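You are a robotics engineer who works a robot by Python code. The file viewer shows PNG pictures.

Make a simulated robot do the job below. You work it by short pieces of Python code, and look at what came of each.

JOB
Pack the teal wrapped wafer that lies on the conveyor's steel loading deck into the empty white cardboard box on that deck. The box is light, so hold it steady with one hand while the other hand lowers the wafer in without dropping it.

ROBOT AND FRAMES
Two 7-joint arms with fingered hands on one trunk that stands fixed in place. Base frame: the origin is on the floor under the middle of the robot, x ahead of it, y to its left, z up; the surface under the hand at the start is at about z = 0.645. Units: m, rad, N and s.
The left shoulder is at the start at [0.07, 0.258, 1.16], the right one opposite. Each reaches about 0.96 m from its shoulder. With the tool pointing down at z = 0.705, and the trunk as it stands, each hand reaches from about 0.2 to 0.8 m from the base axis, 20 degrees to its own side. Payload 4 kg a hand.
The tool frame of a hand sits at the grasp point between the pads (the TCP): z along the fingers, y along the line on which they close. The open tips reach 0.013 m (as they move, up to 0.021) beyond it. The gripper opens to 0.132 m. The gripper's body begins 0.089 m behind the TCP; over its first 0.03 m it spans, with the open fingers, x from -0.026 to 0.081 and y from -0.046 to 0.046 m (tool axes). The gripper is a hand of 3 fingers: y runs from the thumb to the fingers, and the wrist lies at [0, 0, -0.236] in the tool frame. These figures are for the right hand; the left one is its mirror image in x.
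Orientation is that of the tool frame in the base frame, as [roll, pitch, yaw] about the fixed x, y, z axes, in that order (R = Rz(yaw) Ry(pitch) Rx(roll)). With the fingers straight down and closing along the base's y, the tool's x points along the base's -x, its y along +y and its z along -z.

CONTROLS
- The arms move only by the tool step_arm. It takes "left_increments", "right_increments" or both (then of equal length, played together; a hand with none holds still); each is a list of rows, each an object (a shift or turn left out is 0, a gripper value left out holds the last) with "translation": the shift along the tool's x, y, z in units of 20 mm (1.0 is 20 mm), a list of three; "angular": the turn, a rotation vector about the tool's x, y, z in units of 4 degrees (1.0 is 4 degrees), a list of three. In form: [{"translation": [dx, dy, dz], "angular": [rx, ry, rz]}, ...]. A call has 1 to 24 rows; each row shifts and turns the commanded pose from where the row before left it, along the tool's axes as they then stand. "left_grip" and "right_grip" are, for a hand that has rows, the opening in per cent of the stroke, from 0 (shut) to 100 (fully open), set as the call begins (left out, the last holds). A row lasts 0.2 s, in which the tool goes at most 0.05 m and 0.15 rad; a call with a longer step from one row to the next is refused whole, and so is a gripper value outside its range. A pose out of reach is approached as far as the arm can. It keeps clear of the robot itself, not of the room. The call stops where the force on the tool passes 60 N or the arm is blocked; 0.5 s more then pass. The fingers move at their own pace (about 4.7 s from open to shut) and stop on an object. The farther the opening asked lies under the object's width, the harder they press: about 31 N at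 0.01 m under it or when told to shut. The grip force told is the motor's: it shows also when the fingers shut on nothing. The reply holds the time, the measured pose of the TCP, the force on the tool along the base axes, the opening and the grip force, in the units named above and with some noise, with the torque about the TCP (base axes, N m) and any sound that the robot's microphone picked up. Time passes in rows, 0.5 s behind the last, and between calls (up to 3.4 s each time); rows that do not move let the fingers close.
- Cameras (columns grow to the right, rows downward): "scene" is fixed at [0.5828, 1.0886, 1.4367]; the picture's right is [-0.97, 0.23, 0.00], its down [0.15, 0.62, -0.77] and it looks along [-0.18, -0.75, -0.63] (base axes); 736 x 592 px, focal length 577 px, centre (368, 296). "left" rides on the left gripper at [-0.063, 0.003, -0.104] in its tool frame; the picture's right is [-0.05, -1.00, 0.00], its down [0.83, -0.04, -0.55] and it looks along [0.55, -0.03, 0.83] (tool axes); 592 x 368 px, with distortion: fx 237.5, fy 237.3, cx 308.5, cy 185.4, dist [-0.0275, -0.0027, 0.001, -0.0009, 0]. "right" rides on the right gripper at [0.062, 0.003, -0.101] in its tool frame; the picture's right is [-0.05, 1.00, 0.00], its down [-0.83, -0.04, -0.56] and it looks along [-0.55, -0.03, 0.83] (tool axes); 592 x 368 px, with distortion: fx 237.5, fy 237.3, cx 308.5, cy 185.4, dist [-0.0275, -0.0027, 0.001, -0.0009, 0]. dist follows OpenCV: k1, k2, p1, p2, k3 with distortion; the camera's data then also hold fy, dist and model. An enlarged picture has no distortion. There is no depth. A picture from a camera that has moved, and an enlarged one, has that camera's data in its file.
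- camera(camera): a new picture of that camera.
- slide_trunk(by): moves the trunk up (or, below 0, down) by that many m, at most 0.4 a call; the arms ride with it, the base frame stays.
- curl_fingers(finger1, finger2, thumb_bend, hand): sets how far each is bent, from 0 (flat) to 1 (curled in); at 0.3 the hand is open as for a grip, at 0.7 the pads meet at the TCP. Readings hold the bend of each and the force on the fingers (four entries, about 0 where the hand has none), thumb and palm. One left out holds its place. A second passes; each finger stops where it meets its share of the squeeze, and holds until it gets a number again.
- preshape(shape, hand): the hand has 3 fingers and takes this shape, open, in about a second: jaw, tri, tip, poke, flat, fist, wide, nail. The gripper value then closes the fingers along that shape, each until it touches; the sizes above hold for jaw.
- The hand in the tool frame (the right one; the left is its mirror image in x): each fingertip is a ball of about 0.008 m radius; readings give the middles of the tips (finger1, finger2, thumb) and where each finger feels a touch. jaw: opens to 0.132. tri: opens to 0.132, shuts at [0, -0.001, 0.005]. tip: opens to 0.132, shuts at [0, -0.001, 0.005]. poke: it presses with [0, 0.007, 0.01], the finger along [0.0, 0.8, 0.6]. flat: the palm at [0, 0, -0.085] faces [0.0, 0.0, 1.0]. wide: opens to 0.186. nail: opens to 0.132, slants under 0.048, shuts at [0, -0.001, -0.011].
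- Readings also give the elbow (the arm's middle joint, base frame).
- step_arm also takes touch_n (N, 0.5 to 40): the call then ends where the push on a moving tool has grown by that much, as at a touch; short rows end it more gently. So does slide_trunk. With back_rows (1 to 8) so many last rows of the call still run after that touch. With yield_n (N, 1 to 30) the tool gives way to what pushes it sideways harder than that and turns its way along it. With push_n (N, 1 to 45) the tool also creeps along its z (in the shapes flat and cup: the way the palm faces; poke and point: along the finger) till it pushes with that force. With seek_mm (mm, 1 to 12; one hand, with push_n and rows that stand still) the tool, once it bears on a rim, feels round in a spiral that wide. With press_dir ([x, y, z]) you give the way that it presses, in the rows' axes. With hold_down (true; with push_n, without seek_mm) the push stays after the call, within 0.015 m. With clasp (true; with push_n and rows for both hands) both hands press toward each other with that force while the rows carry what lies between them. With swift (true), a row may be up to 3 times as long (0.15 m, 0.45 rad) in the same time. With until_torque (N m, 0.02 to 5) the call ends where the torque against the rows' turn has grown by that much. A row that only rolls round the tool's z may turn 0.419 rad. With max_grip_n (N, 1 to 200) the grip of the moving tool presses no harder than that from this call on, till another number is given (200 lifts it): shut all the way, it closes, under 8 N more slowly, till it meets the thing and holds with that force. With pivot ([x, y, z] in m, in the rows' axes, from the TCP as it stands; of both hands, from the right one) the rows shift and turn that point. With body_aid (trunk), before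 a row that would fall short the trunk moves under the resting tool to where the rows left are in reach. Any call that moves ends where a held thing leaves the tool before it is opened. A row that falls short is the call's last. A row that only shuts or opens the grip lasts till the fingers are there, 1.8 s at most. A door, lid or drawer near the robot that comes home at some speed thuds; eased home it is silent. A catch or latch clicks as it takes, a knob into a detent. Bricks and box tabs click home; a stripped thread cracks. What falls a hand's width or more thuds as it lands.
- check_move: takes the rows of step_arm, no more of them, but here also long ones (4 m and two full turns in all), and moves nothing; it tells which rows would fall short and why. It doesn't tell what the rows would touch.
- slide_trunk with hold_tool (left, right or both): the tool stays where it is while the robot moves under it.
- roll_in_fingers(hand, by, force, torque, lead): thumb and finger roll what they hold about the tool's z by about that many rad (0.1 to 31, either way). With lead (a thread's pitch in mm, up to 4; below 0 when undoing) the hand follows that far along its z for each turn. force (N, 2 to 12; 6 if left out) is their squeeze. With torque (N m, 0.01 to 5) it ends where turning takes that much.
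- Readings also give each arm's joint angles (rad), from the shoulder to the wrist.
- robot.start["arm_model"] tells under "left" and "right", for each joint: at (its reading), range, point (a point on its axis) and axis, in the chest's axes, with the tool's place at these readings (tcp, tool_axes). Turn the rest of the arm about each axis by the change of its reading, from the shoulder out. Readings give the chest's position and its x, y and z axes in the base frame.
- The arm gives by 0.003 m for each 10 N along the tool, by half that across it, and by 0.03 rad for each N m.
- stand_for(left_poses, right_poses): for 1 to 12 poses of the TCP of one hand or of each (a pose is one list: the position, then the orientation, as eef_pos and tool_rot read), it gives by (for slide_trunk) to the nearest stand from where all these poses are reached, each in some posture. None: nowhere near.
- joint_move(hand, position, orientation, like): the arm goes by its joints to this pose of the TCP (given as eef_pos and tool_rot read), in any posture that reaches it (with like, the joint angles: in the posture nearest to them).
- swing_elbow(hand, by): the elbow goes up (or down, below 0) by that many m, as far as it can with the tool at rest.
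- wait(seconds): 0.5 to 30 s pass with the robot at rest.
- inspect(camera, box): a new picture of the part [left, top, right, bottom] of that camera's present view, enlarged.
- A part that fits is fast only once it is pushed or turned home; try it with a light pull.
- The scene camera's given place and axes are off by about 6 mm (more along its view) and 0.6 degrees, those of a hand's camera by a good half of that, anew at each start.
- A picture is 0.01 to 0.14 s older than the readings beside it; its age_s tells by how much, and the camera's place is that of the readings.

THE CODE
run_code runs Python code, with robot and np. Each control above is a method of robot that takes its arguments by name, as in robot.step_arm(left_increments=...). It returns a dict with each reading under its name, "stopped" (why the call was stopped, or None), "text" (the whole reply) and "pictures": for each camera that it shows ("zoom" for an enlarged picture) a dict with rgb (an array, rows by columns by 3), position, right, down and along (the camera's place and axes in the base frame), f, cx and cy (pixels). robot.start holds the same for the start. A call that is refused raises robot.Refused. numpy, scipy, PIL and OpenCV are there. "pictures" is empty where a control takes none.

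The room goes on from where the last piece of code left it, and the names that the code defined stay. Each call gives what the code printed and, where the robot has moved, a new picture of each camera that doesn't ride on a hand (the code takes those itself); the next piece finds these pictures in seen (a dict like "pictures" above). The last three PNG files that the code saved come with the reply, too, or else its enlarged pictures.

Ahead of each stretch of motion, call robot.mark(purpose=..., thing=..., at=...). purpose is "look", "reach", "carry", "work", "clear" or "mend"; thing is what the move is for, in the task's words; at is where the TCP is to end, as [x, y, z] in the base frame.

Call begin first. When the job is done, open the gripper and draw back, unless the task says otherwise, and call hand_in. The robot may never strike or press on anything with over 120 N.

Request:
begin()

```text
The code runs in /workdir/runs/start0.
time: 0.0
left_eef_pos: [0.3638, 0.4707, 1.1033]
left_tool_rot: [-3.14, 0.0, -3.142]
left_ft_force: [0.2, -0.9, 0.0]
left_ft_torque: [-0.02, -0.01, 0.03]
left_finger_gap: 0.1318
left_grip_force: 0.1
left_shape: jaw
left_bend: [0.3, 0.3, 0.3]
left_finger forces: [0.0, 0.0, 0.0, 0.0, 0.0, 0.0]
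left_fingertips: [[-0.0124, 0.0743, 0.0048], [0.0123, 0.0744, 0.0051], [-0.0001, -0.0752, 0.0042]]
left_joint angles: [0.855, 2.04, -0.442, 1.97, -1.126, 1.677, -1.401]
left_elbow: [0.0027, 0.5676, 1.293]
right_eef_pos: [0.4914, 0.0045, 1.0512]
right_tool_rot: [-3.141, -0.001, 3.141]
right_ft_force: [0.5, -0.1, 1.0]
right_ft_torque: [0.0, 0.01, -0.01]
right_finger_gap: 0.132
right_grip_force: 0.0
right_shape: jaw
right_bend: [0.3, 0.3, 0.3]
right_finger forces: [0.0, 0.0, 0.0, 0.0, 0.0, 0.0]
right_fingertips: [[0.0117, 0.0738, 0.0043], [-0.0119, 0.0741, 0.0047], [0.0, -0.0753, 0.0039]]
right_joint angles: [1.621, 0.319, -1.103, 1.944, 1.607, -2.011, 0.031]
right_elbow: [0.3998, -0.3365, 1.1293]
trunk travel left (down, up): [-0.196, 0.265]
chest position: [0.0348, 0.0026, 1.1667]
chest axes: [[0.9831, -0.0003, -0.1828], [0.0, 1.0, -0.0018], [0.1828, 0.0018, 0.9831]]
at 0 s; pictures: scene
```

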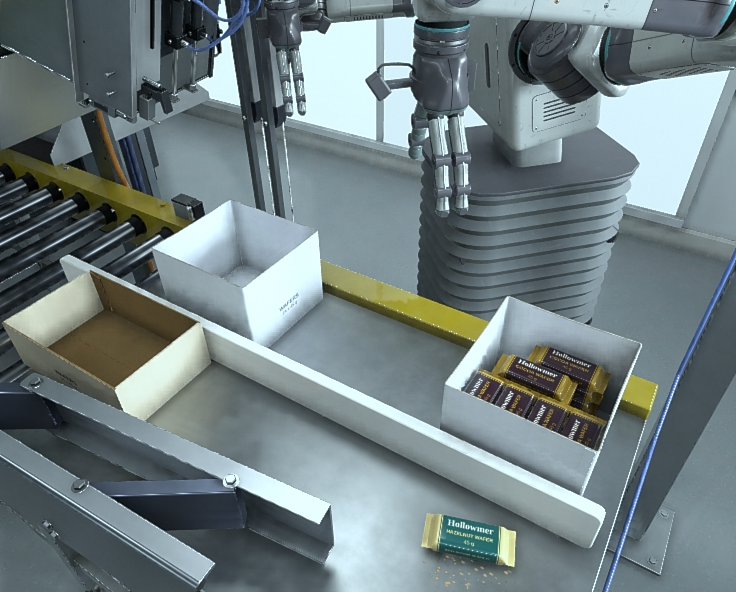

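```python
import numpy as np
from PIL import Image
print(robot.start.keys())
print(robot.start['arm_model'])
sc=robot.start['pictures']['scene']
print({k:v for k,v in sc.items() if k!='rgb'})
L=robot.camera(camera='left'); R=robot.camera(camera='right')
pl=L['pictures']['left']; pr=R['pictures']['right']
print({k:v for k,v in pl.items() if k!='rgb'})
print({k:v for k,v in pr.items() if k!='rgb'})
Image.fromarray(pl['rgb']).resize((1184,736),Image.LANCZOS).save('l0.png');Image.fromarray(pr['rgb']).resize((1184,736),Image.LANCZOS).save('r0.png')
Image.fromarray(sc['rgb']).resize((1472,1184),Image.LANCZOS).save('s0.png')
```

```text
dict_keys(['stopped', 'text', 'time', 'left_eef_pos', 'left_tool_rot', 'left_ft_force', 'left_ft_torque', 'left_finger_gap', 'left_grip_force', 'left_shape', 'left_bend', 'left_finger forces', 'left_fingertips', 'left_joint angles', 'left_elbow', 'right_eef_pos', 'right_tool_rot', 'right_ft_force', 'right_ft_torque', 'right_finger_gap', 'right_grip_force', 'right_shape', 'right_bend', 'right_finger forces', 'right_fingertips', 'right_joint angles', 'right_elbow', 'trunk travel left (down, up)', 'chest position', 'chest axes', 'pictures', 'arm_model'])
{'left': {'at': [0.85539, 2.04081, -0.44174, 1.9696, -1.12504, 1.67779, -1.40115], 'range': [[-1.15192, 2.96706], [-0.40143, 2.56563], [-2.56563, 2.56563], [0.03491, 2.51327], [-2.86234, 2.86234], [-2.00713, 2.00713], [-3.00197, 3.00197]], 'point': [[0.0358, 0.1825, 0.0007], [0.0358, 0.2561, 0.0008], [0.0008, 0.3468, 0.0311], [-0.0531, 0.5647, 0.1156], [0.0601, 0.5729, 0.1637], [0.2883, 0.4662, 0.2339], [0.2985, 0.4664, 0.1798]], 'axis': [[0.0003, -1.0, -0.0018], [0.6533, -0.0011, 0.7571], [0.3432, -0.8909, -0.2975], [0.3307, 0.4111, -0.8495], [-0.9434, 0.168, -0.286], [0.1653, 0.9857, 0.0339], [-0.1852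, -0.0027, 0.9827]], 'slides': [False, False, False, False, False, False, False], 'tcp': [0.332, 0.4668, 0.0016], 'tool_axes': [[-0.9827, -0.0002, -0.1852], [-0.0007, 1.0, 0.0026], [0.1852, 0.0027, -0.9827]]}, 'right': {'at': [1.62159, 0.31974, -1.10375, 1.94342, 1.60692, -2.01132, 0.03089], 'range': [[-1.15192, 2.96706], [-0.40143, 2.56563], [-2.56563, 2.56563], [0.03491, 2.51327], [-2.86234, 2.86234], [-2.00713, 2.00713], [-3.00197, 3.00197]], 'point': [[0.036, -0.1868, 0.0], [0.036, -0.2603, -0.0001], [0.1326, -0.2923, 0.0051], [0.366, -0.3403, 0.0319], [0.384, -0.2322, 0.0883], [0.4209, -0.0015, 0.2056], [0.4311, -0.0013, 0.1516]], 'axis': [[0.0003, -1.0, -0.0018], [0.0541, 0.0018, -0.9985], [0.948, -0.3141, 0.0508], [-0.1895, -0.4291, 0.8831], [-0.1071, 0.9031, 0.4158], [0.9822, 0.0312, 0.1851], [0.1851, 0.0022, -0.9827]], 'slides': [False, False, False, False, False, False, False], 'tcp': [0.4646, -0.0009, -0.0267], 'tool_axes': [[-0.9827, -0.0004, -0.1851], [-0.0008, 1.0, 0.0021], [0.1851, 0.0022, -0.9827]]}}
{'position': array([0.5828, 1.0886, 1.4367]), 'right': array([-0.9729,  0.2311,  0.    ]), 'down': array([ 0.1462,  0.6157, -0.7743]), 'along': array([-0.1789, -0.7533, -0.6328]), 'f': 576.7, 'cx': 368.0, 'cy': 296.0, 'age_s': 0.03}
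{'position': array([0.4278, 0.4736, 1.2074]), 'right': array([ 5.210e-02, -9.986e-01,  2.000e-04]), 'down': array([-0.8298, -0.0432,  0.5564]), 'along': array([-0.5556, -0.0291, -0.831 ]), 'f': 237.5, 'cx': 308.5, 'cy': 185.4, 'fy': 237.3, 'dist': array([-0.0275, -0.0027,  0.001 , -0.0009,  0.    ]), 'model': 'radial', 'age_s': 0.02}
{'position': array([0.4279, 0.0055, 1.155 ]), 'right': array([ 5.310e-02,  9.986e-01, -7.000e-04]), 'down': array([ 0.8309, -0.0437,  0.5548]), 'along': array([ 0.554 , -0.0301, -0.832 ]), 'f': 237.5, 'cx': 308.5, 'cy': 185.4, 'fy': 237.3, 'dist': array([-0.0275, -0.0027,  0.001 , -0.0009,  0.    ]), 'model': 'radial', 'age_s': 0.031}
at 0 s; pictures: l0.png, r0.png, s0.png
```

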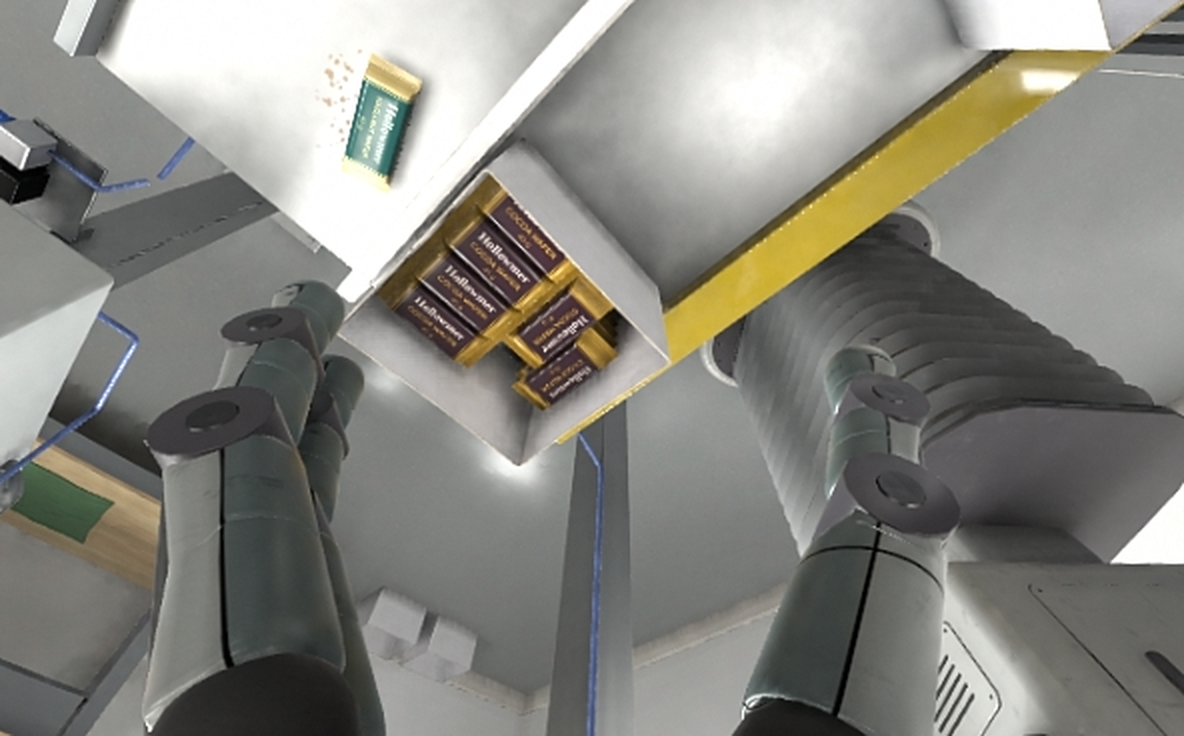

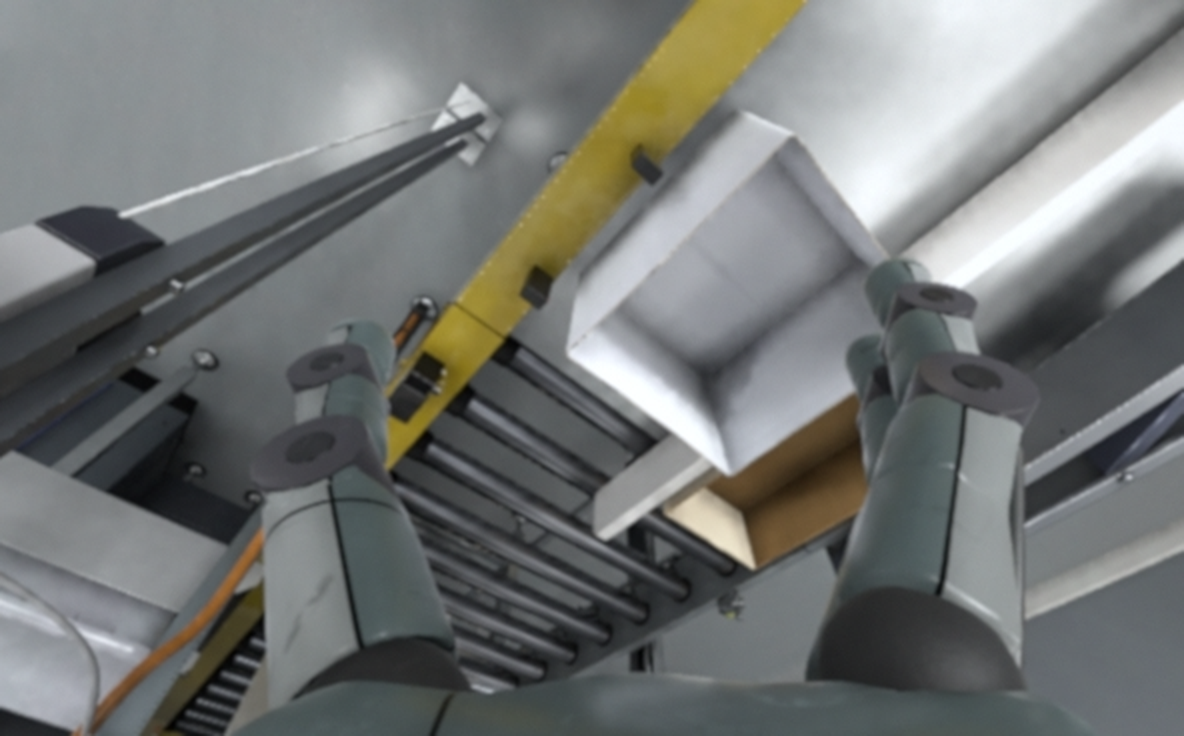

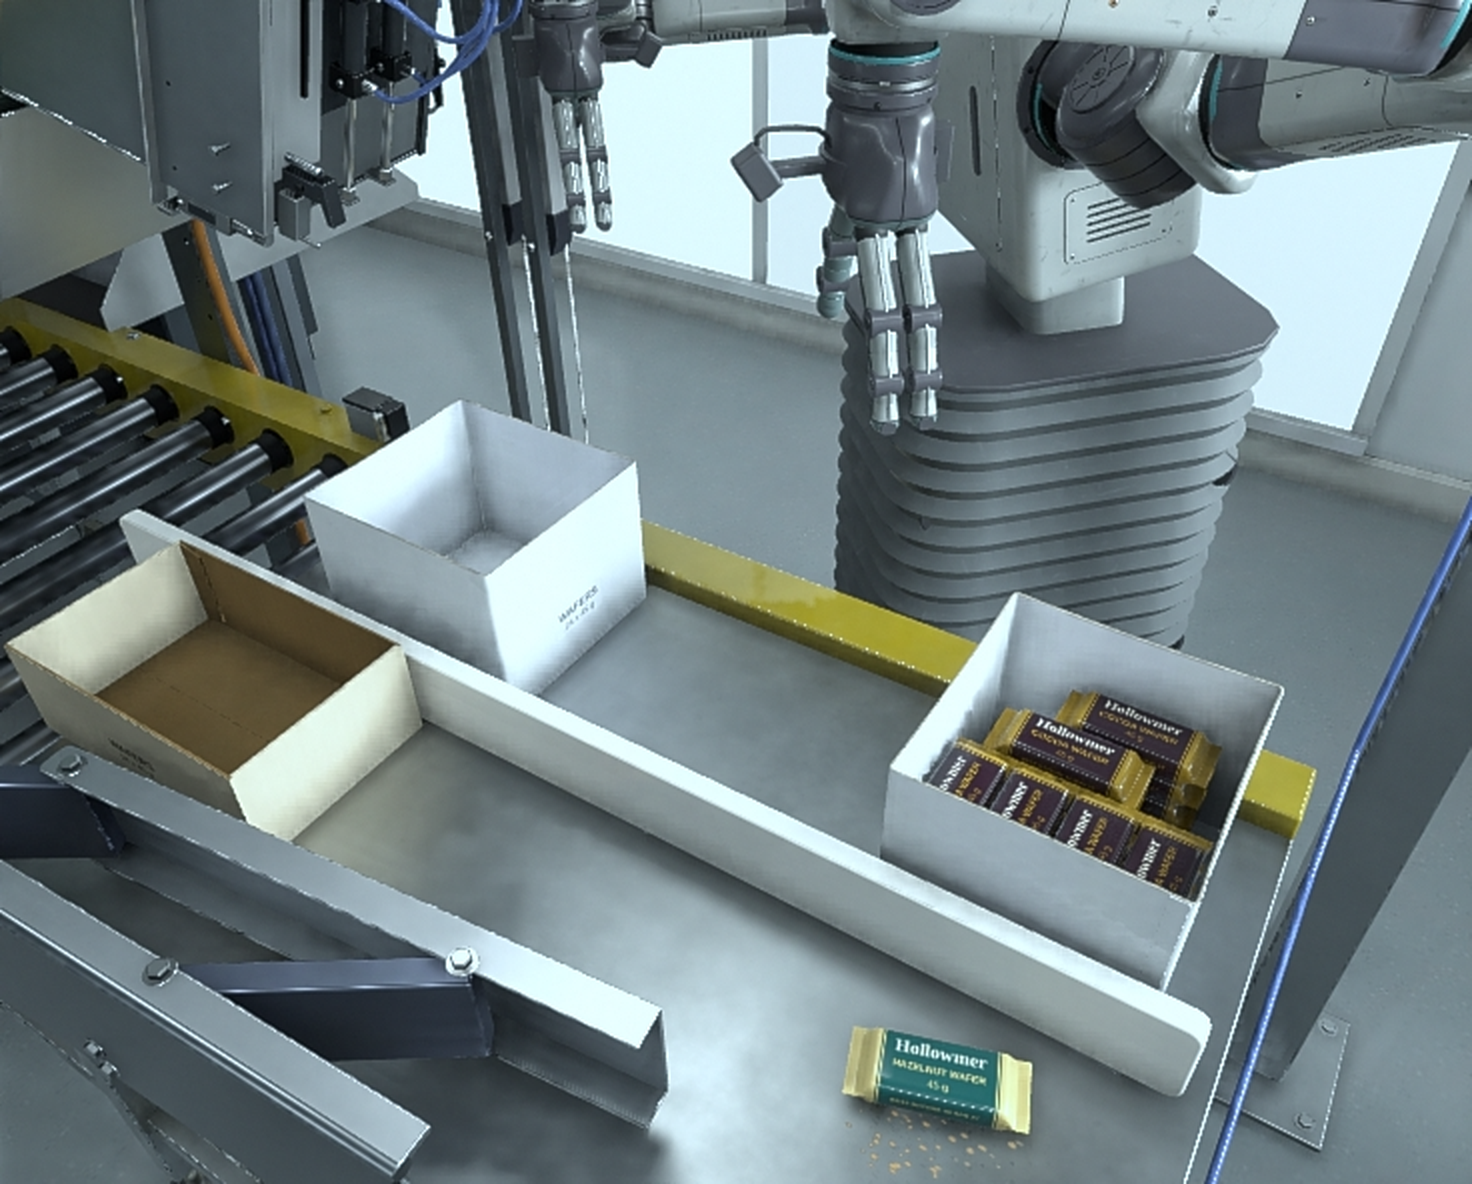

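```python
import cv2
def ray(p,u,v):
    if 'dist' in p and p.get('dist') is not None:
        K=np.array([[p['f'],0,p['cx']],[0,p.get('fy',p['f']),p['cy']],[0,0,1]])
        x,y=cv2.undistortPoints(np.array([[[u,v]]],float),K,np.array(p['dist'],float))[0,0]
    else:
        x=(u-p['cx'])/p['f']; y=(v-p['cy'])/p.get('fy',p['f'])
    d=np.array(p['right'])*x+np.array(p['down'])*y+np.array(p['along'])
    return np.array(p['position']),d/np.linalg.norm(d)
def onz(p,u,v,z):
    o,d=ray(p,u,v); return o+d*(z-o[2])/d[2]
def tri(*obs):
    A=np.zeros((3,3));b=np.zeros(3);rs=[]
    for p,u,v in obs:
        o,d=ray(p,u,v);M=np.eye(3)-np.outer(d,d);A+=M;b+=M@o;rs.append((o,M))
    X=np.linalg.solve(A,b)
    return X,[float(np.linalg.norm(M@(X-o))) for o,M in rs]
def proj(p,X):
    d=np.array(X)-np.array(p['position'])
    c=np.array([d@p['right'],d@p['down'],d@p['along']])
    K=np.array([[p['f'],0,p['cx']],[0,p.get('fy',p['f']),p['cy']],[0,0,1]])
    dist=np.array(p['dist'],float) if 'dist' in p else np.zeros(5)
    return cv2.projectPoints(c.reshape(1,3),np.zeros(3),np.zeros(3),K,dist)[0].ravel()
def zoom(cam,box,name):
    z=robot.inspect(camera=cam,box=box)['pictures']['zoom']
    Image.fromarray(z['rgb']).save(name)
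    print(name,z['rgb'].shape,{k:v for k,v in z.items() if k!='rgb'})
    return z
zs_w=zoom('scene',[400,480,540,592],'zs_w.png')
zl_w=zoom('left',[140,10,250,110],'zl_w.png')
zs_b=zoom('scene',[135,185,345,365],'zs_b.png')
```

```text
zs_w.png (592, 736, 3) {'position': array([0.5828, 1.0886, 1.4367]), 'right': array([-0.9729,  0.2311,  0.    ]), 'down': array([ 0.1462,  0.6157, -0.7743]), 'along': array([-0.1789, -0.7533, -0.6328]), 'f': 3031.8, 'cx': -168.2, 'cy': -964.1, 'age_s': 0.03}
zl_w.png (373, 592, 3) {'position': array([0.4278, 0.4736, 1.2074]), 'right': array([ 5.210e-02, -9.986e-01,  2.000e-04]), 'down': array([-0.8298, -0.0432,  0.5564]), 'along': array([-0.5556, -0.0291, -0.831 ]), 'f': 834.2, 'cx': 705.1, 'cy': 639.6, 'age_s': 0.02}
zs_b.png (592, 736, 3) {'position': array([0.5828, 1.0886, 1.4367]), 'right': array([-0.9729,  0.2311,  0.    ]), 'down': array([ 0.1462,  0.6157, -0.7743]), 'along': array([-0.1789, -0.7533, -0.6328]), 'f': 1896.7, 'cx': 789.0, 'cy': 365.1, 'age_s': 0.03}
at 0 s; pictures: zs_w.png, zl_w.png, zs_b.png
```

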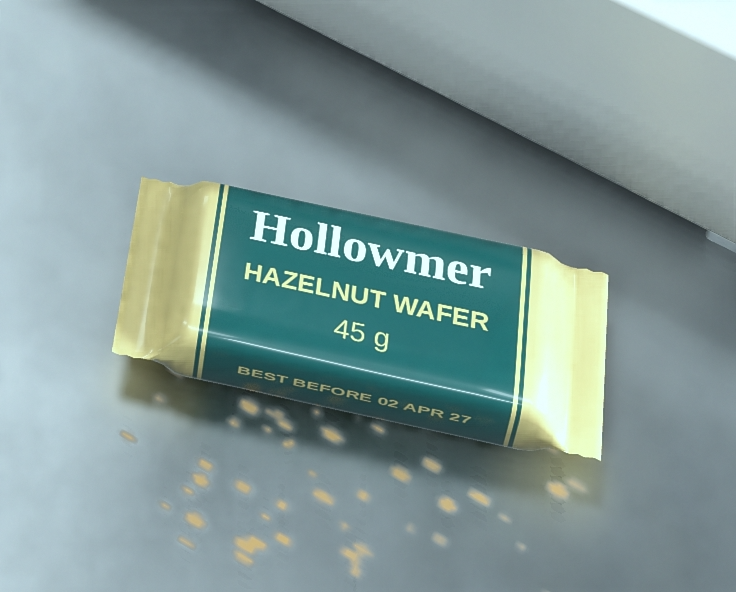

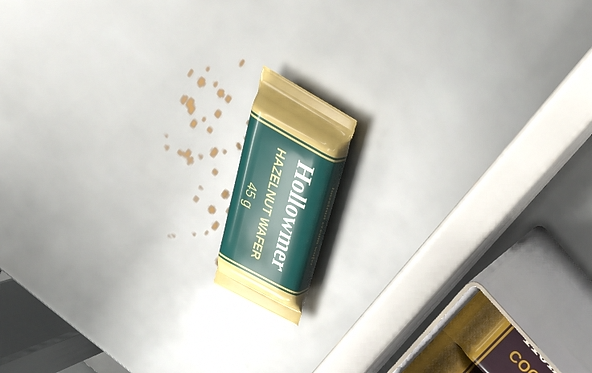

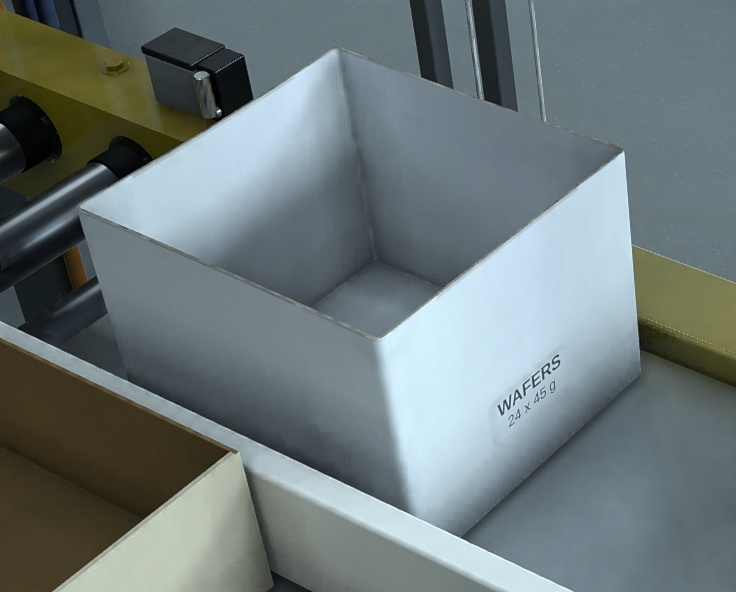

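```python
zr_b=zoom('right',[250,40,490,250],'zr_b.png')
print('wafer')
for n,a,b in [('A',(141,177),(357,120)),('B',(112,352),(263,66)),('C',(608,273),(298,325)),('D',(601,460),(214,281)),('45g',(361,333),(250,195)),('crumb',(128,436),(241,63)),('crumb2',(521,547),(172,236)),('crumb3',(250,545),(188,102))]:
    X,e=tri((zs_w,*a),(zl_w,*b)); print(n,X.round(4),np.round(e,4))
```

```text
zr_b.png (373, 592, 3) {'position': array([0.4279, 0.0055, 1.155 ]), 'right': array([ 5.310e-02,  9.986e-01, -7.000e-04]), 'down': array([ 0.8309, -0.0437,  0.5548]), 'along': array([ 0.554 , -0.0301, -0.832 ]), 'f': 409.0, 'cx': 184.9, 'cy': 259.7, 'age_s': 0.031}
wafer
A [0.3971 0.668  0.6568] [0.0025 0.0025]
B [0.4199 0.7144 0.6572] [0.0023 0.0023]
C [0.2834 0.725  0.6577] [0.0028 0.0028]
D [0.3067 0.7713 0.6572] [0.0031 0.0031]
45g [0.3578 0.7309 0.6701] [0.0025 0.0025]
crumb [0.4203 0.7315 0.6453] [0.0025 0.0025]
crumb2 [0.3337 0.7878 0.6589] [0.0007 0.0007]
crumb3 [0.3995 0.766  0.6461] [0.0033 0.0033]
at 0 s; pictures: zr_b.png
```

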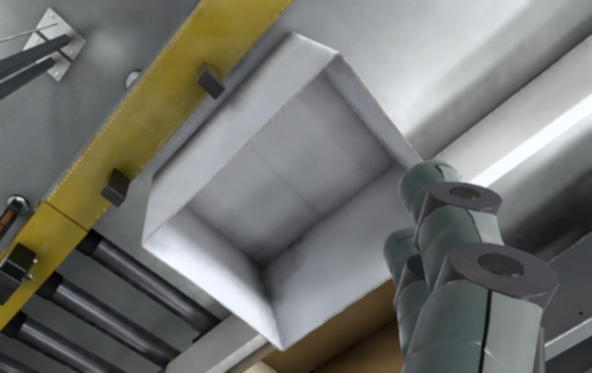

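```python
for n,a,b in [('right',(624,150),(338,53)),('far',(337,48),(143,244)),('left',(80,208),(281,350)),('rightbot',(640,375),(294,32))]:
    X,e=tri((zs_b,*a),(zr_b,*b)); print(n,X.round(4),np.round(e,4))
for z in (0.78,0.79,0.80):
    print(z,[onz(zs_b,*a,z).round(4)[:2] for a in [(624,150),(337,48),(80,208),(380,339)]])
print(onz(zs_b,640,375,0.645),onz(zs_b,376,260,0.647), onz(zr_b,294,32,0.645))
# full box
for n,a,b in [('fb1',(1017/2,593/2),(668/2,367/2)),('fb2',(1283/2,688/2),(519/2,464/2)),('fb3',(1192/2,903/2),(338/2,331/2)),('fb4',(889/2,767/2),(490/2,170/2))]:
    X,e=tri((sc,*a),(pl,*b)); print(n,X.round(4),np.round(e,4))
# rail end
for n,a,b in [('rail end',(122/2,517/2),(600/2,538/2)),('brown',(183/2,543/2),(665/2,513/2)),('brown2',(7/2,645/2),(755/2,568/2))]:
    X,e=tri((sc,*a),(pr,*b)); print(n,X.round(4),np.round(e,4))
print(tri((sc,1210/2,1020/2),(pl,345/2,300/2)))
z1=zoom('scene',[0,0,330,200],'z1.png')
z2=zoom('scene',[330,0,736,260],'z2.png')
z3=zoom('scene',[480,200,736,592],'z3.png')
```

```text
right [0.4654 0.1197 0.8124] [0.01 0.01]
far [ 0.6243 -0.0437  0.8164] [0.0076 0.0076]
left [0.7793 0.1004 0.8123] [0.0077 0.0077]
rightbot [0.4655 0.1248 0.6398] [0.0102 0.0102]
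0.78 [array([0.4492, 0.0725]), array([ 0.62  , -0.1004]), array([0.7822, 0.06  ]), array([0.6133, 0.2319])]
0.79 [array([0.4513, 0.088 ]), array([ 0.6194, -0.0822]), array([0.7792, 0.0757]), array([0.6128, 0.245 ])]
0.8 [array([0.4533, 0.1035]), array([ 0.6189, -0.0641]), array([0.7761, 0.0914]), array([0.6124, 0.258 ])]
[0.45635965 0.13354867 0.645     ] [ 0.6160596 -0.0328922  0.647    ] [0.47509056 0.12197779 0.645     ]
fb1 [0.1773 0.4107 0.8206] [0.0009 0.0009]
fb2 [0.0296 0.5649 0.8179] [0.0032 0.0032]
fb3 [0.1986 0.7245 0.8185] [0.0007 0.0007]
fb4 [0.3477 0.5683 0.8163] [0.0011 0.0011]
rail end [ 0.9942 -0.0473  0.7211] [0.0066 0.0066]
brown [0.9177 0.0437 0.7409] [0.009 0.009]
brown2 [1.0503 0.1738 0.7407] [0.006 0.006]
(array([0.1862989 , 0.76113074, 0.73458328]), [0.003224394607686728, 0.0032243946076867713])
z1.png (592, 736, 3) {'position': array([0.5828, 1.0886, 1.4367]), 'right': array([-0.9729,  0.2311,  0.    ]), 'down': array([ 0.1462,  0.6157, -0.7743]), 'along': array([-0.1789, -0.7533, -0.6328]), 'f': 1286.2, 'cx': 820.8, 'cy': 660.2, 'age_s': 0.03}
z2.png (592, 736, 3) {'position': array([0.5828, 1.0886, 1.4367]), 'right': array([-0.9729,  0.2311,  0.    ]), 'down': array([ 0.1462,  0.6157, -0.7743]), 'along': array([-0.1789, -0.7533, -0.6328]), 'f': 1045.4, 'cx': 68.9, 'cy': 536.6, 'age_s': 0.03}
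z3.png (592, 736, 3) {'position': array([0.5828, 1.0886, 1.4367]), 'right': array([-0.9729,  0.2311,  0.    ]), 'down': array([ 0.1462,  0.6157, -0.7743]), 'along': array([-0.1789, -0.7533, -0.6328]), 'f': 870.9, 'cx': 180.2, 'cy': 145.0, 'age_s': 0.03}
at 0 s; pictures: z1.png, z2.png, z3.png
```

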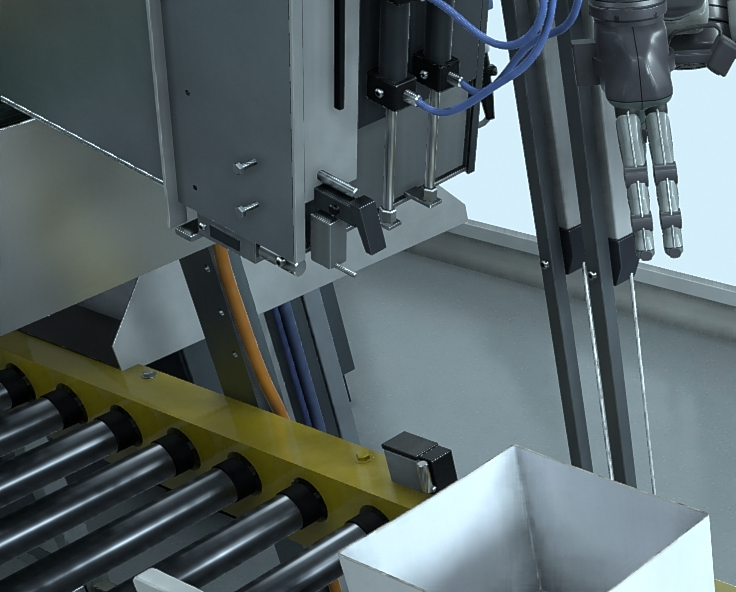

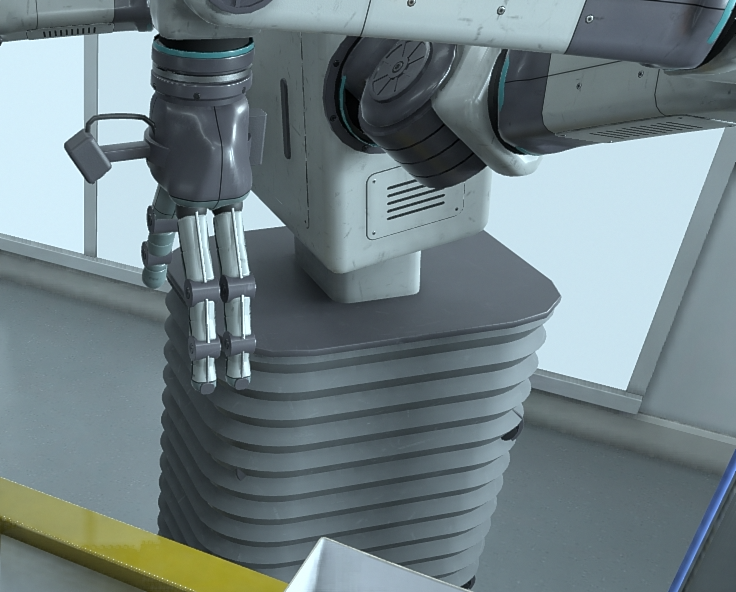

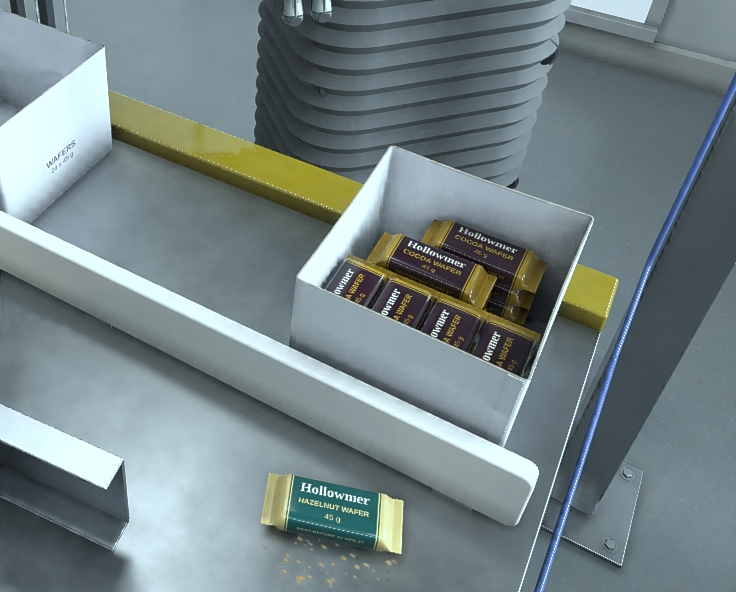

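```python
from scipy.spatial.transform import Rotation as Rot
st=robot.start
def pose(s,h):
    return np.array(s[h+'_eef_pos']),Rot.from_euler('xyz',s[h+'_tool_rot']).as_matrix()
def tips(s,h):
    p,Rm=pose(s,h); return [p+Rm@np.array(t) for t in s[h+'_fingertips']]
def draw(p,pts,name,scale=1,lines=None,rad=None):
    im=cv2.resize(np.ascontiguousarray(p['rgb']),None,fx=scale,fy=scale,interpolation=cv2.INTER_CUBIC)
    for X in pts:
        u=proj(p,X)*scale
        r=3 if rad is None else rad*p['f']*scale/np.dot(np.array(X)-p['position'],p['along'])
        cv2.circle(im,(int(round(u[0])),int(round(u[1]))),int(round(r)),(255,0,0),1,cv2.LINE_AA)
    for a,b in (lines or []):
        q=np.array([proj(p,np.array(a)*(1-t)+np.array(b)*t)*scale for t in np.linspace(0,1,15)])
        cv2.polylines(im,[np.round(q).astype(np.int32)],False,(255,0,0),1,cv2.LINE_AA)
    Image.fromarray(im).save(name)
za=robot.inspect(camera='scene',box=[240,50,360,146])['pictures']['zoom']
zb=robot.inspect(camera='scene',box=[385,130,505,226])['pictures']['zoom']
draw(za,tips(st,'right'),'za.png',rad=0.008);draw(zb,tips(st,'left'),'zb.png',rad=0.008)
draw(pl,tips(st,'left'),'a.png',2,rad=0.008);draw(pr,tips(st,'right'),'b.png',2,rad=0.008)
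Image.fromarray(np.vstack([np.array(Image.open('a.png'))[200:500],np.array(Image.open('b.png'))[200:500]])).save('ab.png')
Image.open('za.png').save('za2.png');Image.open('zb.png').save('zb2.png')
```

```text
at 0 s; pictures: ab.png, za2.png, zb2.png
```

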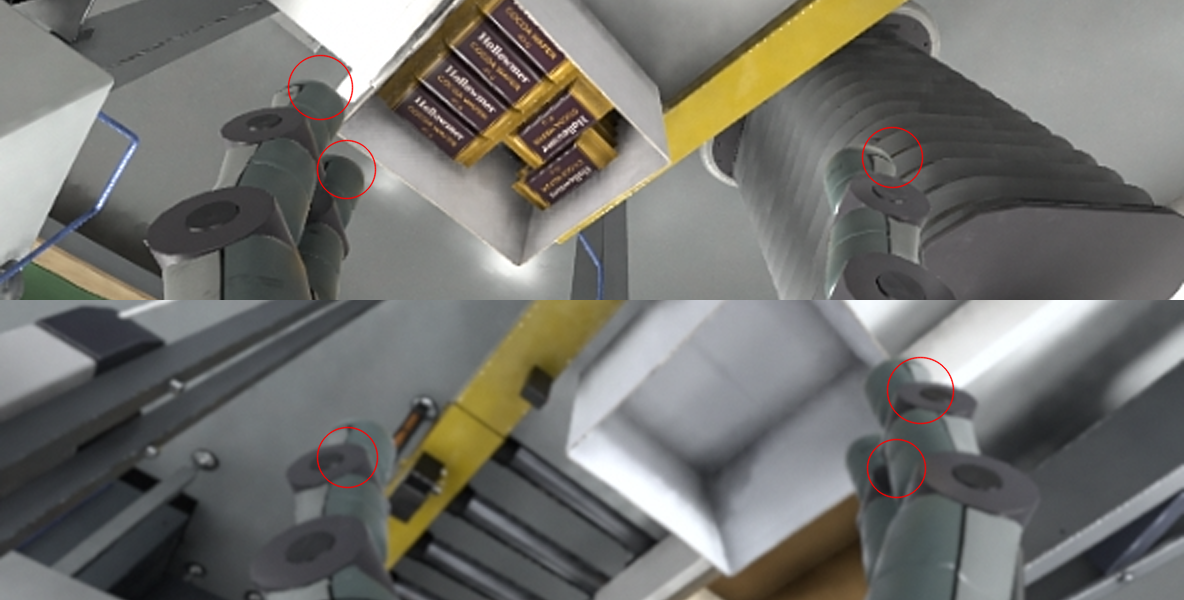

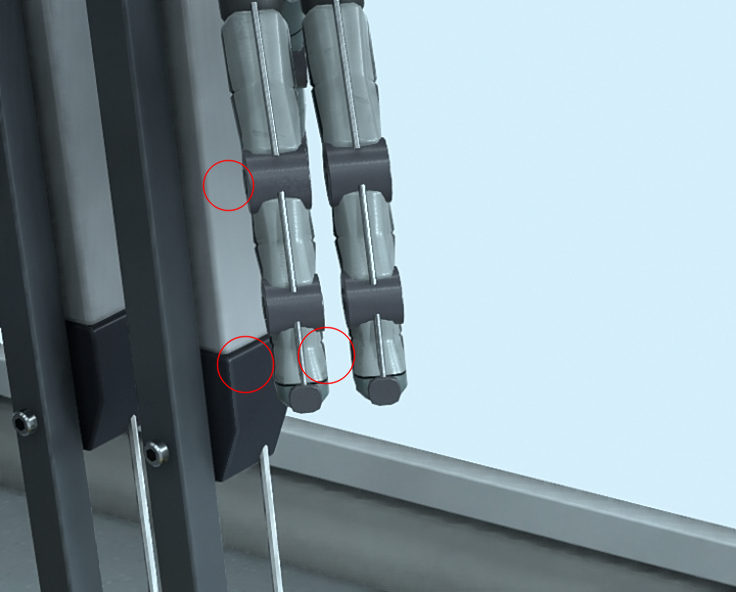

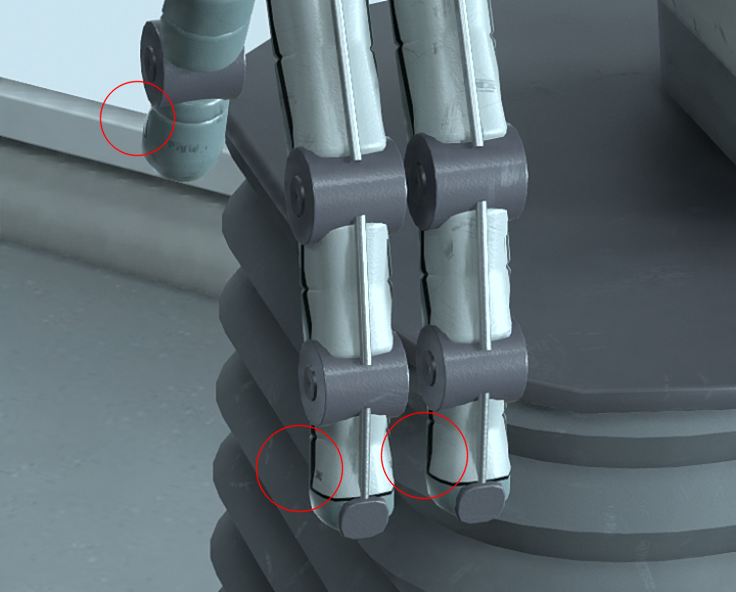

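```python
zl_b=zoom('left',[440,0,592,90],'zl_b.png')
zl_f=zoom('left',[150,60,350,240],'zl_f.png')
zs_f=zoom('scene',[425,280,675,500],'zs_f.png')
```

```text
zl_b.png (373, 592, 3) {'position': array([0.4278, 0.4736, 1.2074]), 'right': array([ 5.210e-02, -9.986e-01,  2.000e-04]), 'down': array([-0.8298, -0.0432,  0.5564]), 'along': array([-0.5556, -0.0291, -0.831 ]), 'f': 791.1, 'cx': -445.3, 'cy': 688.2, 'age_s': 0.02}
zl_f.png (373, 592, 3) {'position': array([0.4278, 0.4736, 1.2074]), 'right': array([ 5.210e-02, -9.986e-01,  2.000e-04]), 'down': array([-0.8298, -0.0432,  0.5564]), 'along': array([-0.5556, -0.0291, -0.831 ]), 'f': 482.2, 'cx': 417.7, 'cy': 260.8, 'age_s': 0.02}
zs_f.png (592, 736, 3) {'position': array([0.5828, 1.0886, 1.4367]), 'right': array([-0.9729,  0.2311,  0.    ]), 'down': array([ 0.1462,  0.6157, -0.7743]), 'along': array([-0.1789, -0.7533, -0.6328]), 'f': 1551.8, 'cx': -121.7, 'cy': 43.1, 'age_s': 0.03}
at 0 s; pictures: zl_b.png, zl_f.png, zs_f.png
```

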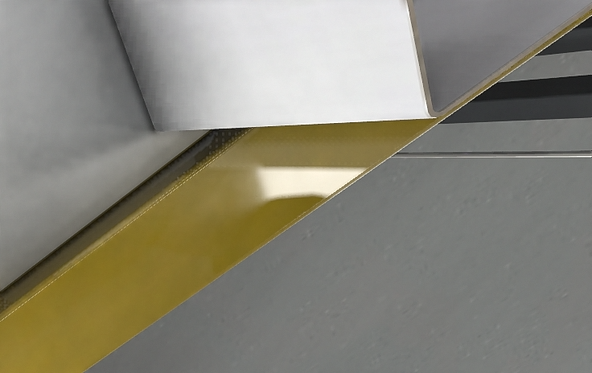

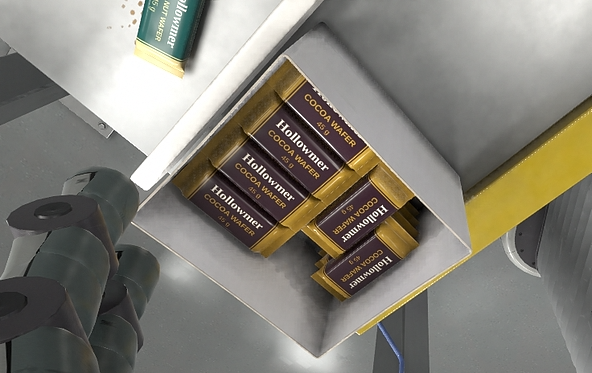

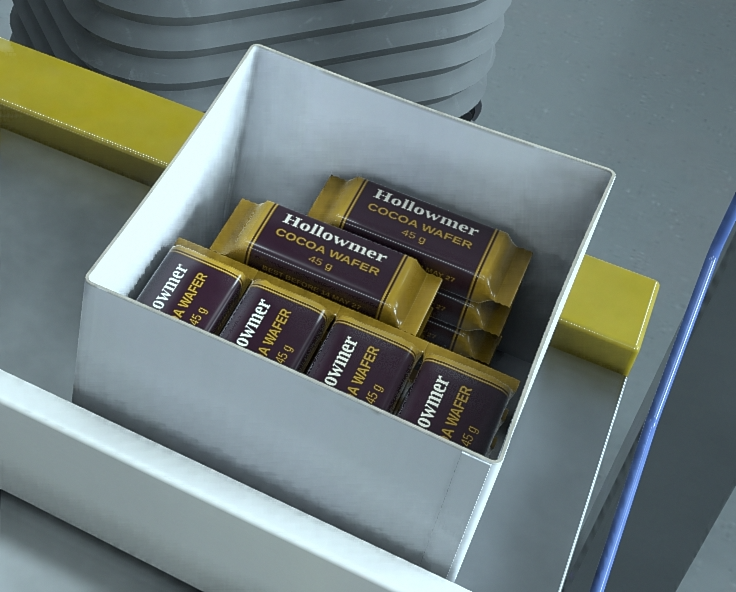

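```python
from scipy.optimize import least_squares
def corr(p,c):
    B=np.array([p['right'],p['down'],p['along']]).T
    B2=B@Rot.from_rotvec(c[3:]).as_matrix()
    q=dict(p);q['position']=np.array(p['position'])+B@c[:3];q['right'],q['down'],q['along']=B2.T
    return q
S,Lc,Rc=0,1,2
pts={
'wA':[(S,zs_w,141,177),(Lc,zl_w,357,120)],'wB':[(S,zs_w,112,352),(Lc,zl_w,263,66)],'wC':[(S,zs_w,608,273),(Lc,zl_w,298,325)],'wD':[(S,zs_w,601,460),(Lc,zl_w,214,281)],
'45g':[(S,zs_w,361,333),(Lc,zl_w,250,195)],'crumb':[(S,zs_w,128,436),(Lc,zl_w,241,63)],'crumb3':[(S,zs_w,250,545),(Lc,zl_w,188,102)],
'bR':[(S,zs_b,624,150),(Rc,zr_b,338,53),(Lc,zl_b,435,117)],'bF':[(S,zs_b,337,48),(Rc,zr_b,143,244)],'bL':[(S,zs_b,80,208),(Rc,zr_b,281,350)],'bRb':[(S,zs_b,640,375),(Rc,zr_b,294,32),(Lc,zl_b,158,131)],
'f1':[(S,zs_f,255,44),(Lc,zl_f,471,253)],'f2':[(S,zs_f,614,172),(Lc,zl_f,317,357)],'f4':[(S,zs_f,86,279),(Lc,zl_f,284,55)],
'br1':[(S,sc,183/2,543/2),(Rc,pr,665/2,513/2)],'br2':[(S,sc,7/2,645/2),(Rc,pr,755/2,568/2)]}
tl,tr_=tips(st,'left'),tips(st,'right')
print([proj(za,t).round() for t in tr_],[proj(zb,t).round() for t in tl])
known=[(S,za,381,377,tr_[0],0.0015),(S,za,300,384,tr_[1],0.0015),(S,zb,352,495,tl[0],0.0015),(S,zb,469,482,tl[1],0.0015),(S,zb,184,143,tl[2],0.0015)]
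names=list(pts)
def res(x):
    C=x[:18].reshape(3,6);P=dict(zip(names,x[18:].reshape(-1,3)));r=[]
    r+=list(C[0]/np.array([.005,.005,.008,.008,.008,.008]))
    for i in (1,2): r+=list(C[i]/np.array([.003,.003,.004,.005,.005,.005]))
    for n in names:
        for ci,p,u,v in pts[n]:
            sig=(0.5/577 if ci==0 else 0.6/237)*p['f']*(2 if n.startswith('br') else 1)
            r+=list((proj(corr(p,C[ci]),P[n])-[u,v])/sig)
    for ci,p,u,v,X,s in known:
        r+=list((proj(corr(p,C[ci]),X)-[u,v])/(s*p['f']/np.linalg.norm(X-p['position'])))
    for n in ('crumb','crumb3','bRb'): r.append((P[n][2]-0.645)/0.003)
    r+=[(P['bR'][2]-P['bF'][2])/.001,(P['bR'][2]-P['bL'][2])/.001,(P['f1'][2]-P['f2'][2])/.001,(P['f1'][2]-P['f4'][2])/.001]
    r+=list((P['bR']-P['bRb'])[:2]/.001)
    return np.array(r)
x0=np.concatenate([np.zeros(18)]+[tri(*[o[1:] for o in pts[n]])[0] for n in names])
sol=least_squares(res,x0);C=sol.x[:18].reshape(3,6);P=dict(zip(names,sol.x[18:].reshape(-1,3)))
print(sol.cost,C.round(4))
for n in names: print(n,P[n].round(4))
P['bN']=onz(corr(zs_b,C[0]),380,339,P['bR'][2]);print(P['bN'])
for a,b in [('bR','bF'),('bF','bL'),('bL','bN'),('bN','bR'),('wA','wB'),('wC','wD'),('wA','wC'),('wB','wD')]:
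    d=P[b]-P[a];print(a,b,np.linalg.norm(d).round(4),np.degrees(np.arctan2(d[1],d[0])).round(1))
```

```text
[array([326., 355.]), array([245., 364.]), array([228., 185.])] [array([299., 468.]), array([424., 455.]), array([137., 118.])]
20.134300180877673 [[-0.0026 -0.0037 -0.0067 -0.0002 -0.0116  0.0023]
 [ 0.0028 -0.005  -0.0062  0.0017  0.0047 -0.0074]
 [-0.0007  0.001  -0.0082 -0.0013 -0.0027 -0.0061]]
wA [0.4067 0.6651 0.6584]
wB [0.4292 0.7117 0.6584]
wC [0.2919 0.7214 0.6587]
wD [0.3148 0.7682 0.6581]
45g [0.3666 0.7279 0.6713]
crumb [0.4296 0.7289 0.6461]
crumb3 [0.4081 0.7635 0.6469]
bR [0.4718 0.1175 0.8161]
bF [ 0.6353 -0.0496  0.8163]
bL [0.791  0.1001 0.8154]
bRb [0.4719 0.1191 0.6424]
f1 [0.1901 0.4047 0.8217]
f2 [0.0391 0.56   0.8215]
f4 [0.3576 0.5672 0.8215]
br1 [0.9325 0.0417 0.742 ]
br2 [1.0658 0.1745 0.7444]
[0.62705018 0.26850146 0.81612048]
bR bF 0.2338 -45.6
bF bL 0.216 43.9
bL bN 0.235 134.2
bN bR 0.2166 -135.8
wA wB 0.0518 64.2
wC wD 0.0521 63.9
wA wC 0.1279 153.9
wB wD 0.1276 153.7
at 0 s; pictures: none, as the robot has not moved
```

```python
zr_p=zoom('right',[0,20,280,240],'zr_p.png')
zs_p=zoom('scene',[200,0,400,160],'zs_p.png')
zs_r=zoom('scene',[380,380,640,592],'zs_r.png')
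```

```text
zr_p.png (373, 592, 3) {'position': array([0.4279, 0.0055, 1.155 ]), 'right': array([ 5.310e-02,  9.986e-01, -7.000e-04]), 'down': array([ 0.8309, -0.0437,  0.5548]), 'along': array([ 0.554 , -0.0301, -0.832 ]), 'f': 369.0, 'cx': 534.7, 'cy': 283.4, 'age_s': 0.031}
zs_p.png (592, 736, 3) {'position': array([0.5828, 1.0886, 1.4367]), 'right': array([-0.9729,  0.2311,  0.    ]), 'down': array([ 0.1462,  0.6157, -0.7743]), 'along': array([-0.1789, -0.7533, -0.6328]), 'f': 2122.2, 'cx': 618.2, 'cy': 1089.3, 'age_s': 0.03}
zs_r.png (592, 736, 3) {'position': array([0.5828, 1.0886, 1.4367]), 'right': array([-0.9729,  0.2311,  0.    ]), 'down': array([ 0.1462,  0.6157, -0.7743]), 'along': array([-0.1789, -0.7533, -0.6328]), 'f': 1610.4, 'cx': -28.5, 'cy': -234.6, 'age_s': 0.03}
at 0 s; pictures: zr_p.png, zs_p.png, zs_r.png
```

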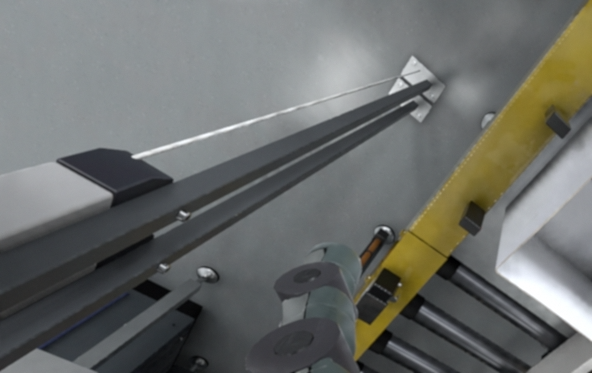

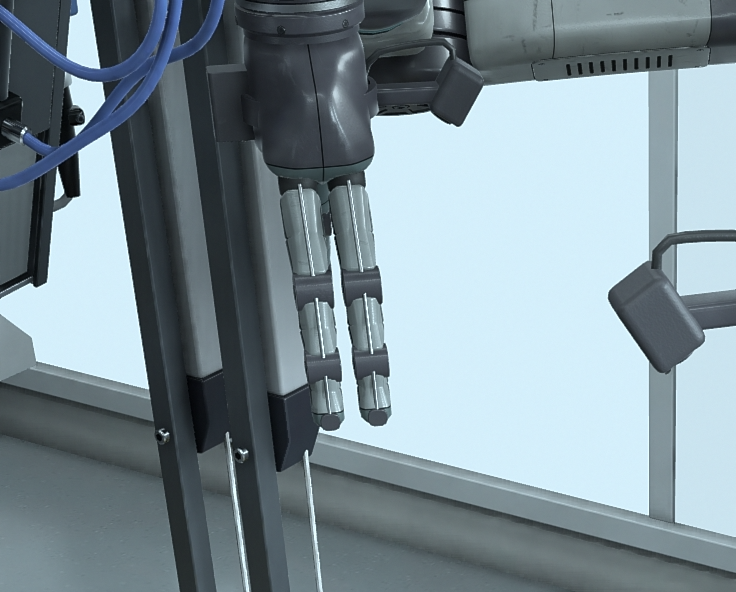

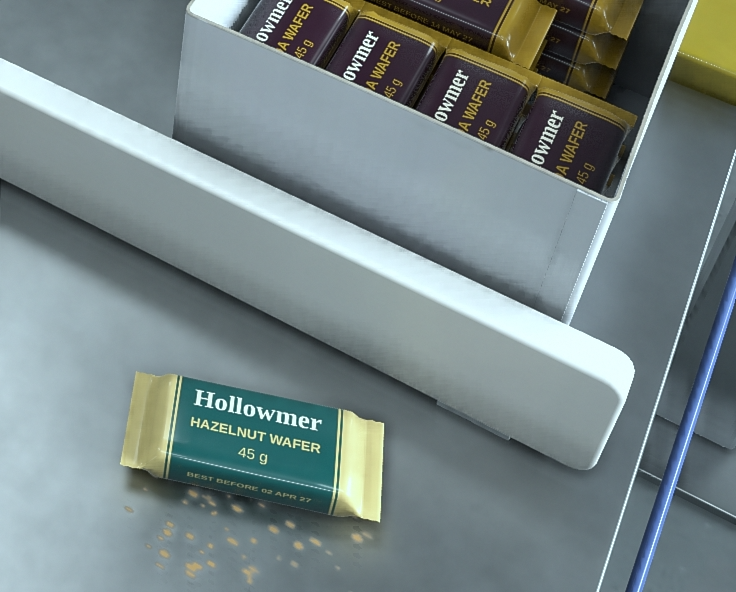

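```python
cS=lambda p:corr(p,C[0]); cL=lambda p:corr(p,C[1]); cR=lambda p:corr(p,C[2])
for n,a,b in [('bolt1',(241,455),(183,216)),('bolt2',(163,436),(163,268)),('cable1',(305,452),(135,156))]:
    X,e=tri((cS(zs_p),*a),(cR(zr_p),*b)); print(n,X.round(4),np.round(e,4))
print('postbase',onz(cR(zr_p),428,86,0.005),onz(cR(zr_p),413,106,0.005))
u=np.array([np.cos(np.radians(44.2)),np.sin(np.radians(44.2)),0]);v=np.array([-u[1],u[0],0]);ez=np.array([0,0,1.])
W=(P['wA']+P['wB']+P['wC']+P['wD'])/4
Bc=(P['bR']+P['bF']+P['bL']+P['bN'])/4
print('W',W,W@u,'Bc',Bc,Bc@u)
for q in [(437,406),(510,440)]:
    X=onz(cS(zs_r),*q,0.645);print('railfoot',X,X@u)
def onplane(p,uu,vv,n,c):
    o,d=ray(p,uu,vv);return o+d*(c-o@n)/(d@n)
c0=X@u
for q in [(0,88),(300,230),(590,368)]:
    print('railtop',onplane(cS(zs_r),*q,u,c0))
print('full box u',P['f4']@u)
# channel rail end
print(tri((cS(sc),660/2,1010/2),(cL(pl),73/2,56/2)),onz(cS(sc),667/2,1092/2,0.66))
AM=st['arm_model']
def fk(h,q,s=st):
    m=AM[h];Rw=np.eye(3);t=np.zeros(3);ptsj=[]
    for i in range(7):
        p=np.array(m['point'][i]);a=np.array(m['axis'][i]);a/=np.linalg.norm(a)
        ptsj.append(Rw@p+t)
        Ri=Rot.from_rotvec(a*(q[i]-m['at'][i])).as_matrix()
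        t=t+Rw@(p-Ri@p);Rw=Rw@Ri
    Cx=np.array(s['chest axes']).T;c=np.array(s['chest position'])
    return c+Cx@(Rw@np.array(m['tcp'])+t),Cx@Rw@np.array(m['tool_axes']).T,[c+Cx@p for p in ptsj]
for h in ('left','right'):
    p,Rm,J=fk(h,st[h+'_joint angles']);print(h,p.round(4),Rm.round(3),np.round(J,3))
```

```text
bolt1 [ 0.532  -0.2927  0.8796] [0.0008 0.0008]
bolt2 [ 0.5805 -0.341   0.8786] [0.001 0.001]
cable1 [ 0.4869 -0.3153  0.8672] [0.0005 0.0005]
postbase [ 0.52315139 -0.30472849  0.005     ] [ 0.57128378 -0.35831935  0.005     ]
W [0.36067046 0.71658194 0.65838797] 0.7581444001849441 Bc [0.63129827 0.10911076 0.81599027] 0.5286526422555092
railfoot [0.25566077 0.71284323 0.645     ] 0.680255338741595
railfoot [0.22728496 0.73868385 0.645     ] 0.6779276023296836
railtop [0.44415537 0.51567111 0.7227548 ]
railtop [0.31647215 0.64697065 0.72885988]
railtop [0.21291597 0.75345981 0.73327243]
full box u 0.6517615822532601
(array([0.49159602, 0.76836432, 0.90769261]), [0.06523628161822949, 0.06523628161822943]) [0.54967094 0.68388267 0.66      ]
left [0.3617 0.4692 1.1063] [[-1.     0.     0.003]
 [ 0.     1.     0.001]
 [-0.003  0.001 -1.   ]] [[0.07  0.185 1.161]
 [0.07  0.259 1.16 ]
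 [0.041 0.349 1.196]
 [0.004 0.568 1.289]
 [0.124 0.576 1.315]
 [0.361 0.469 1.343]
 [0.361 0.469 1.288]]
right [0.4863 0.002  1.0556] [[-1.    -0.001  0.002]
 [-0.002  1.     0.001]
 [-0.002  0.002 -1.   ]] [[ 0.07  -0.184  1.16 ]
 [ 0.07  -0.258  1.16 ]
 [ 0.166 -0.29   1.148]
 [ 0.4   -0.338  1.132]
 [ 0.428 -0.229  1.184]
 [ 0.486  0.002  1.292]
 [ 0.486  0.002  1.237]]
at 0 s; pictures: none, as the robot has not moved
```

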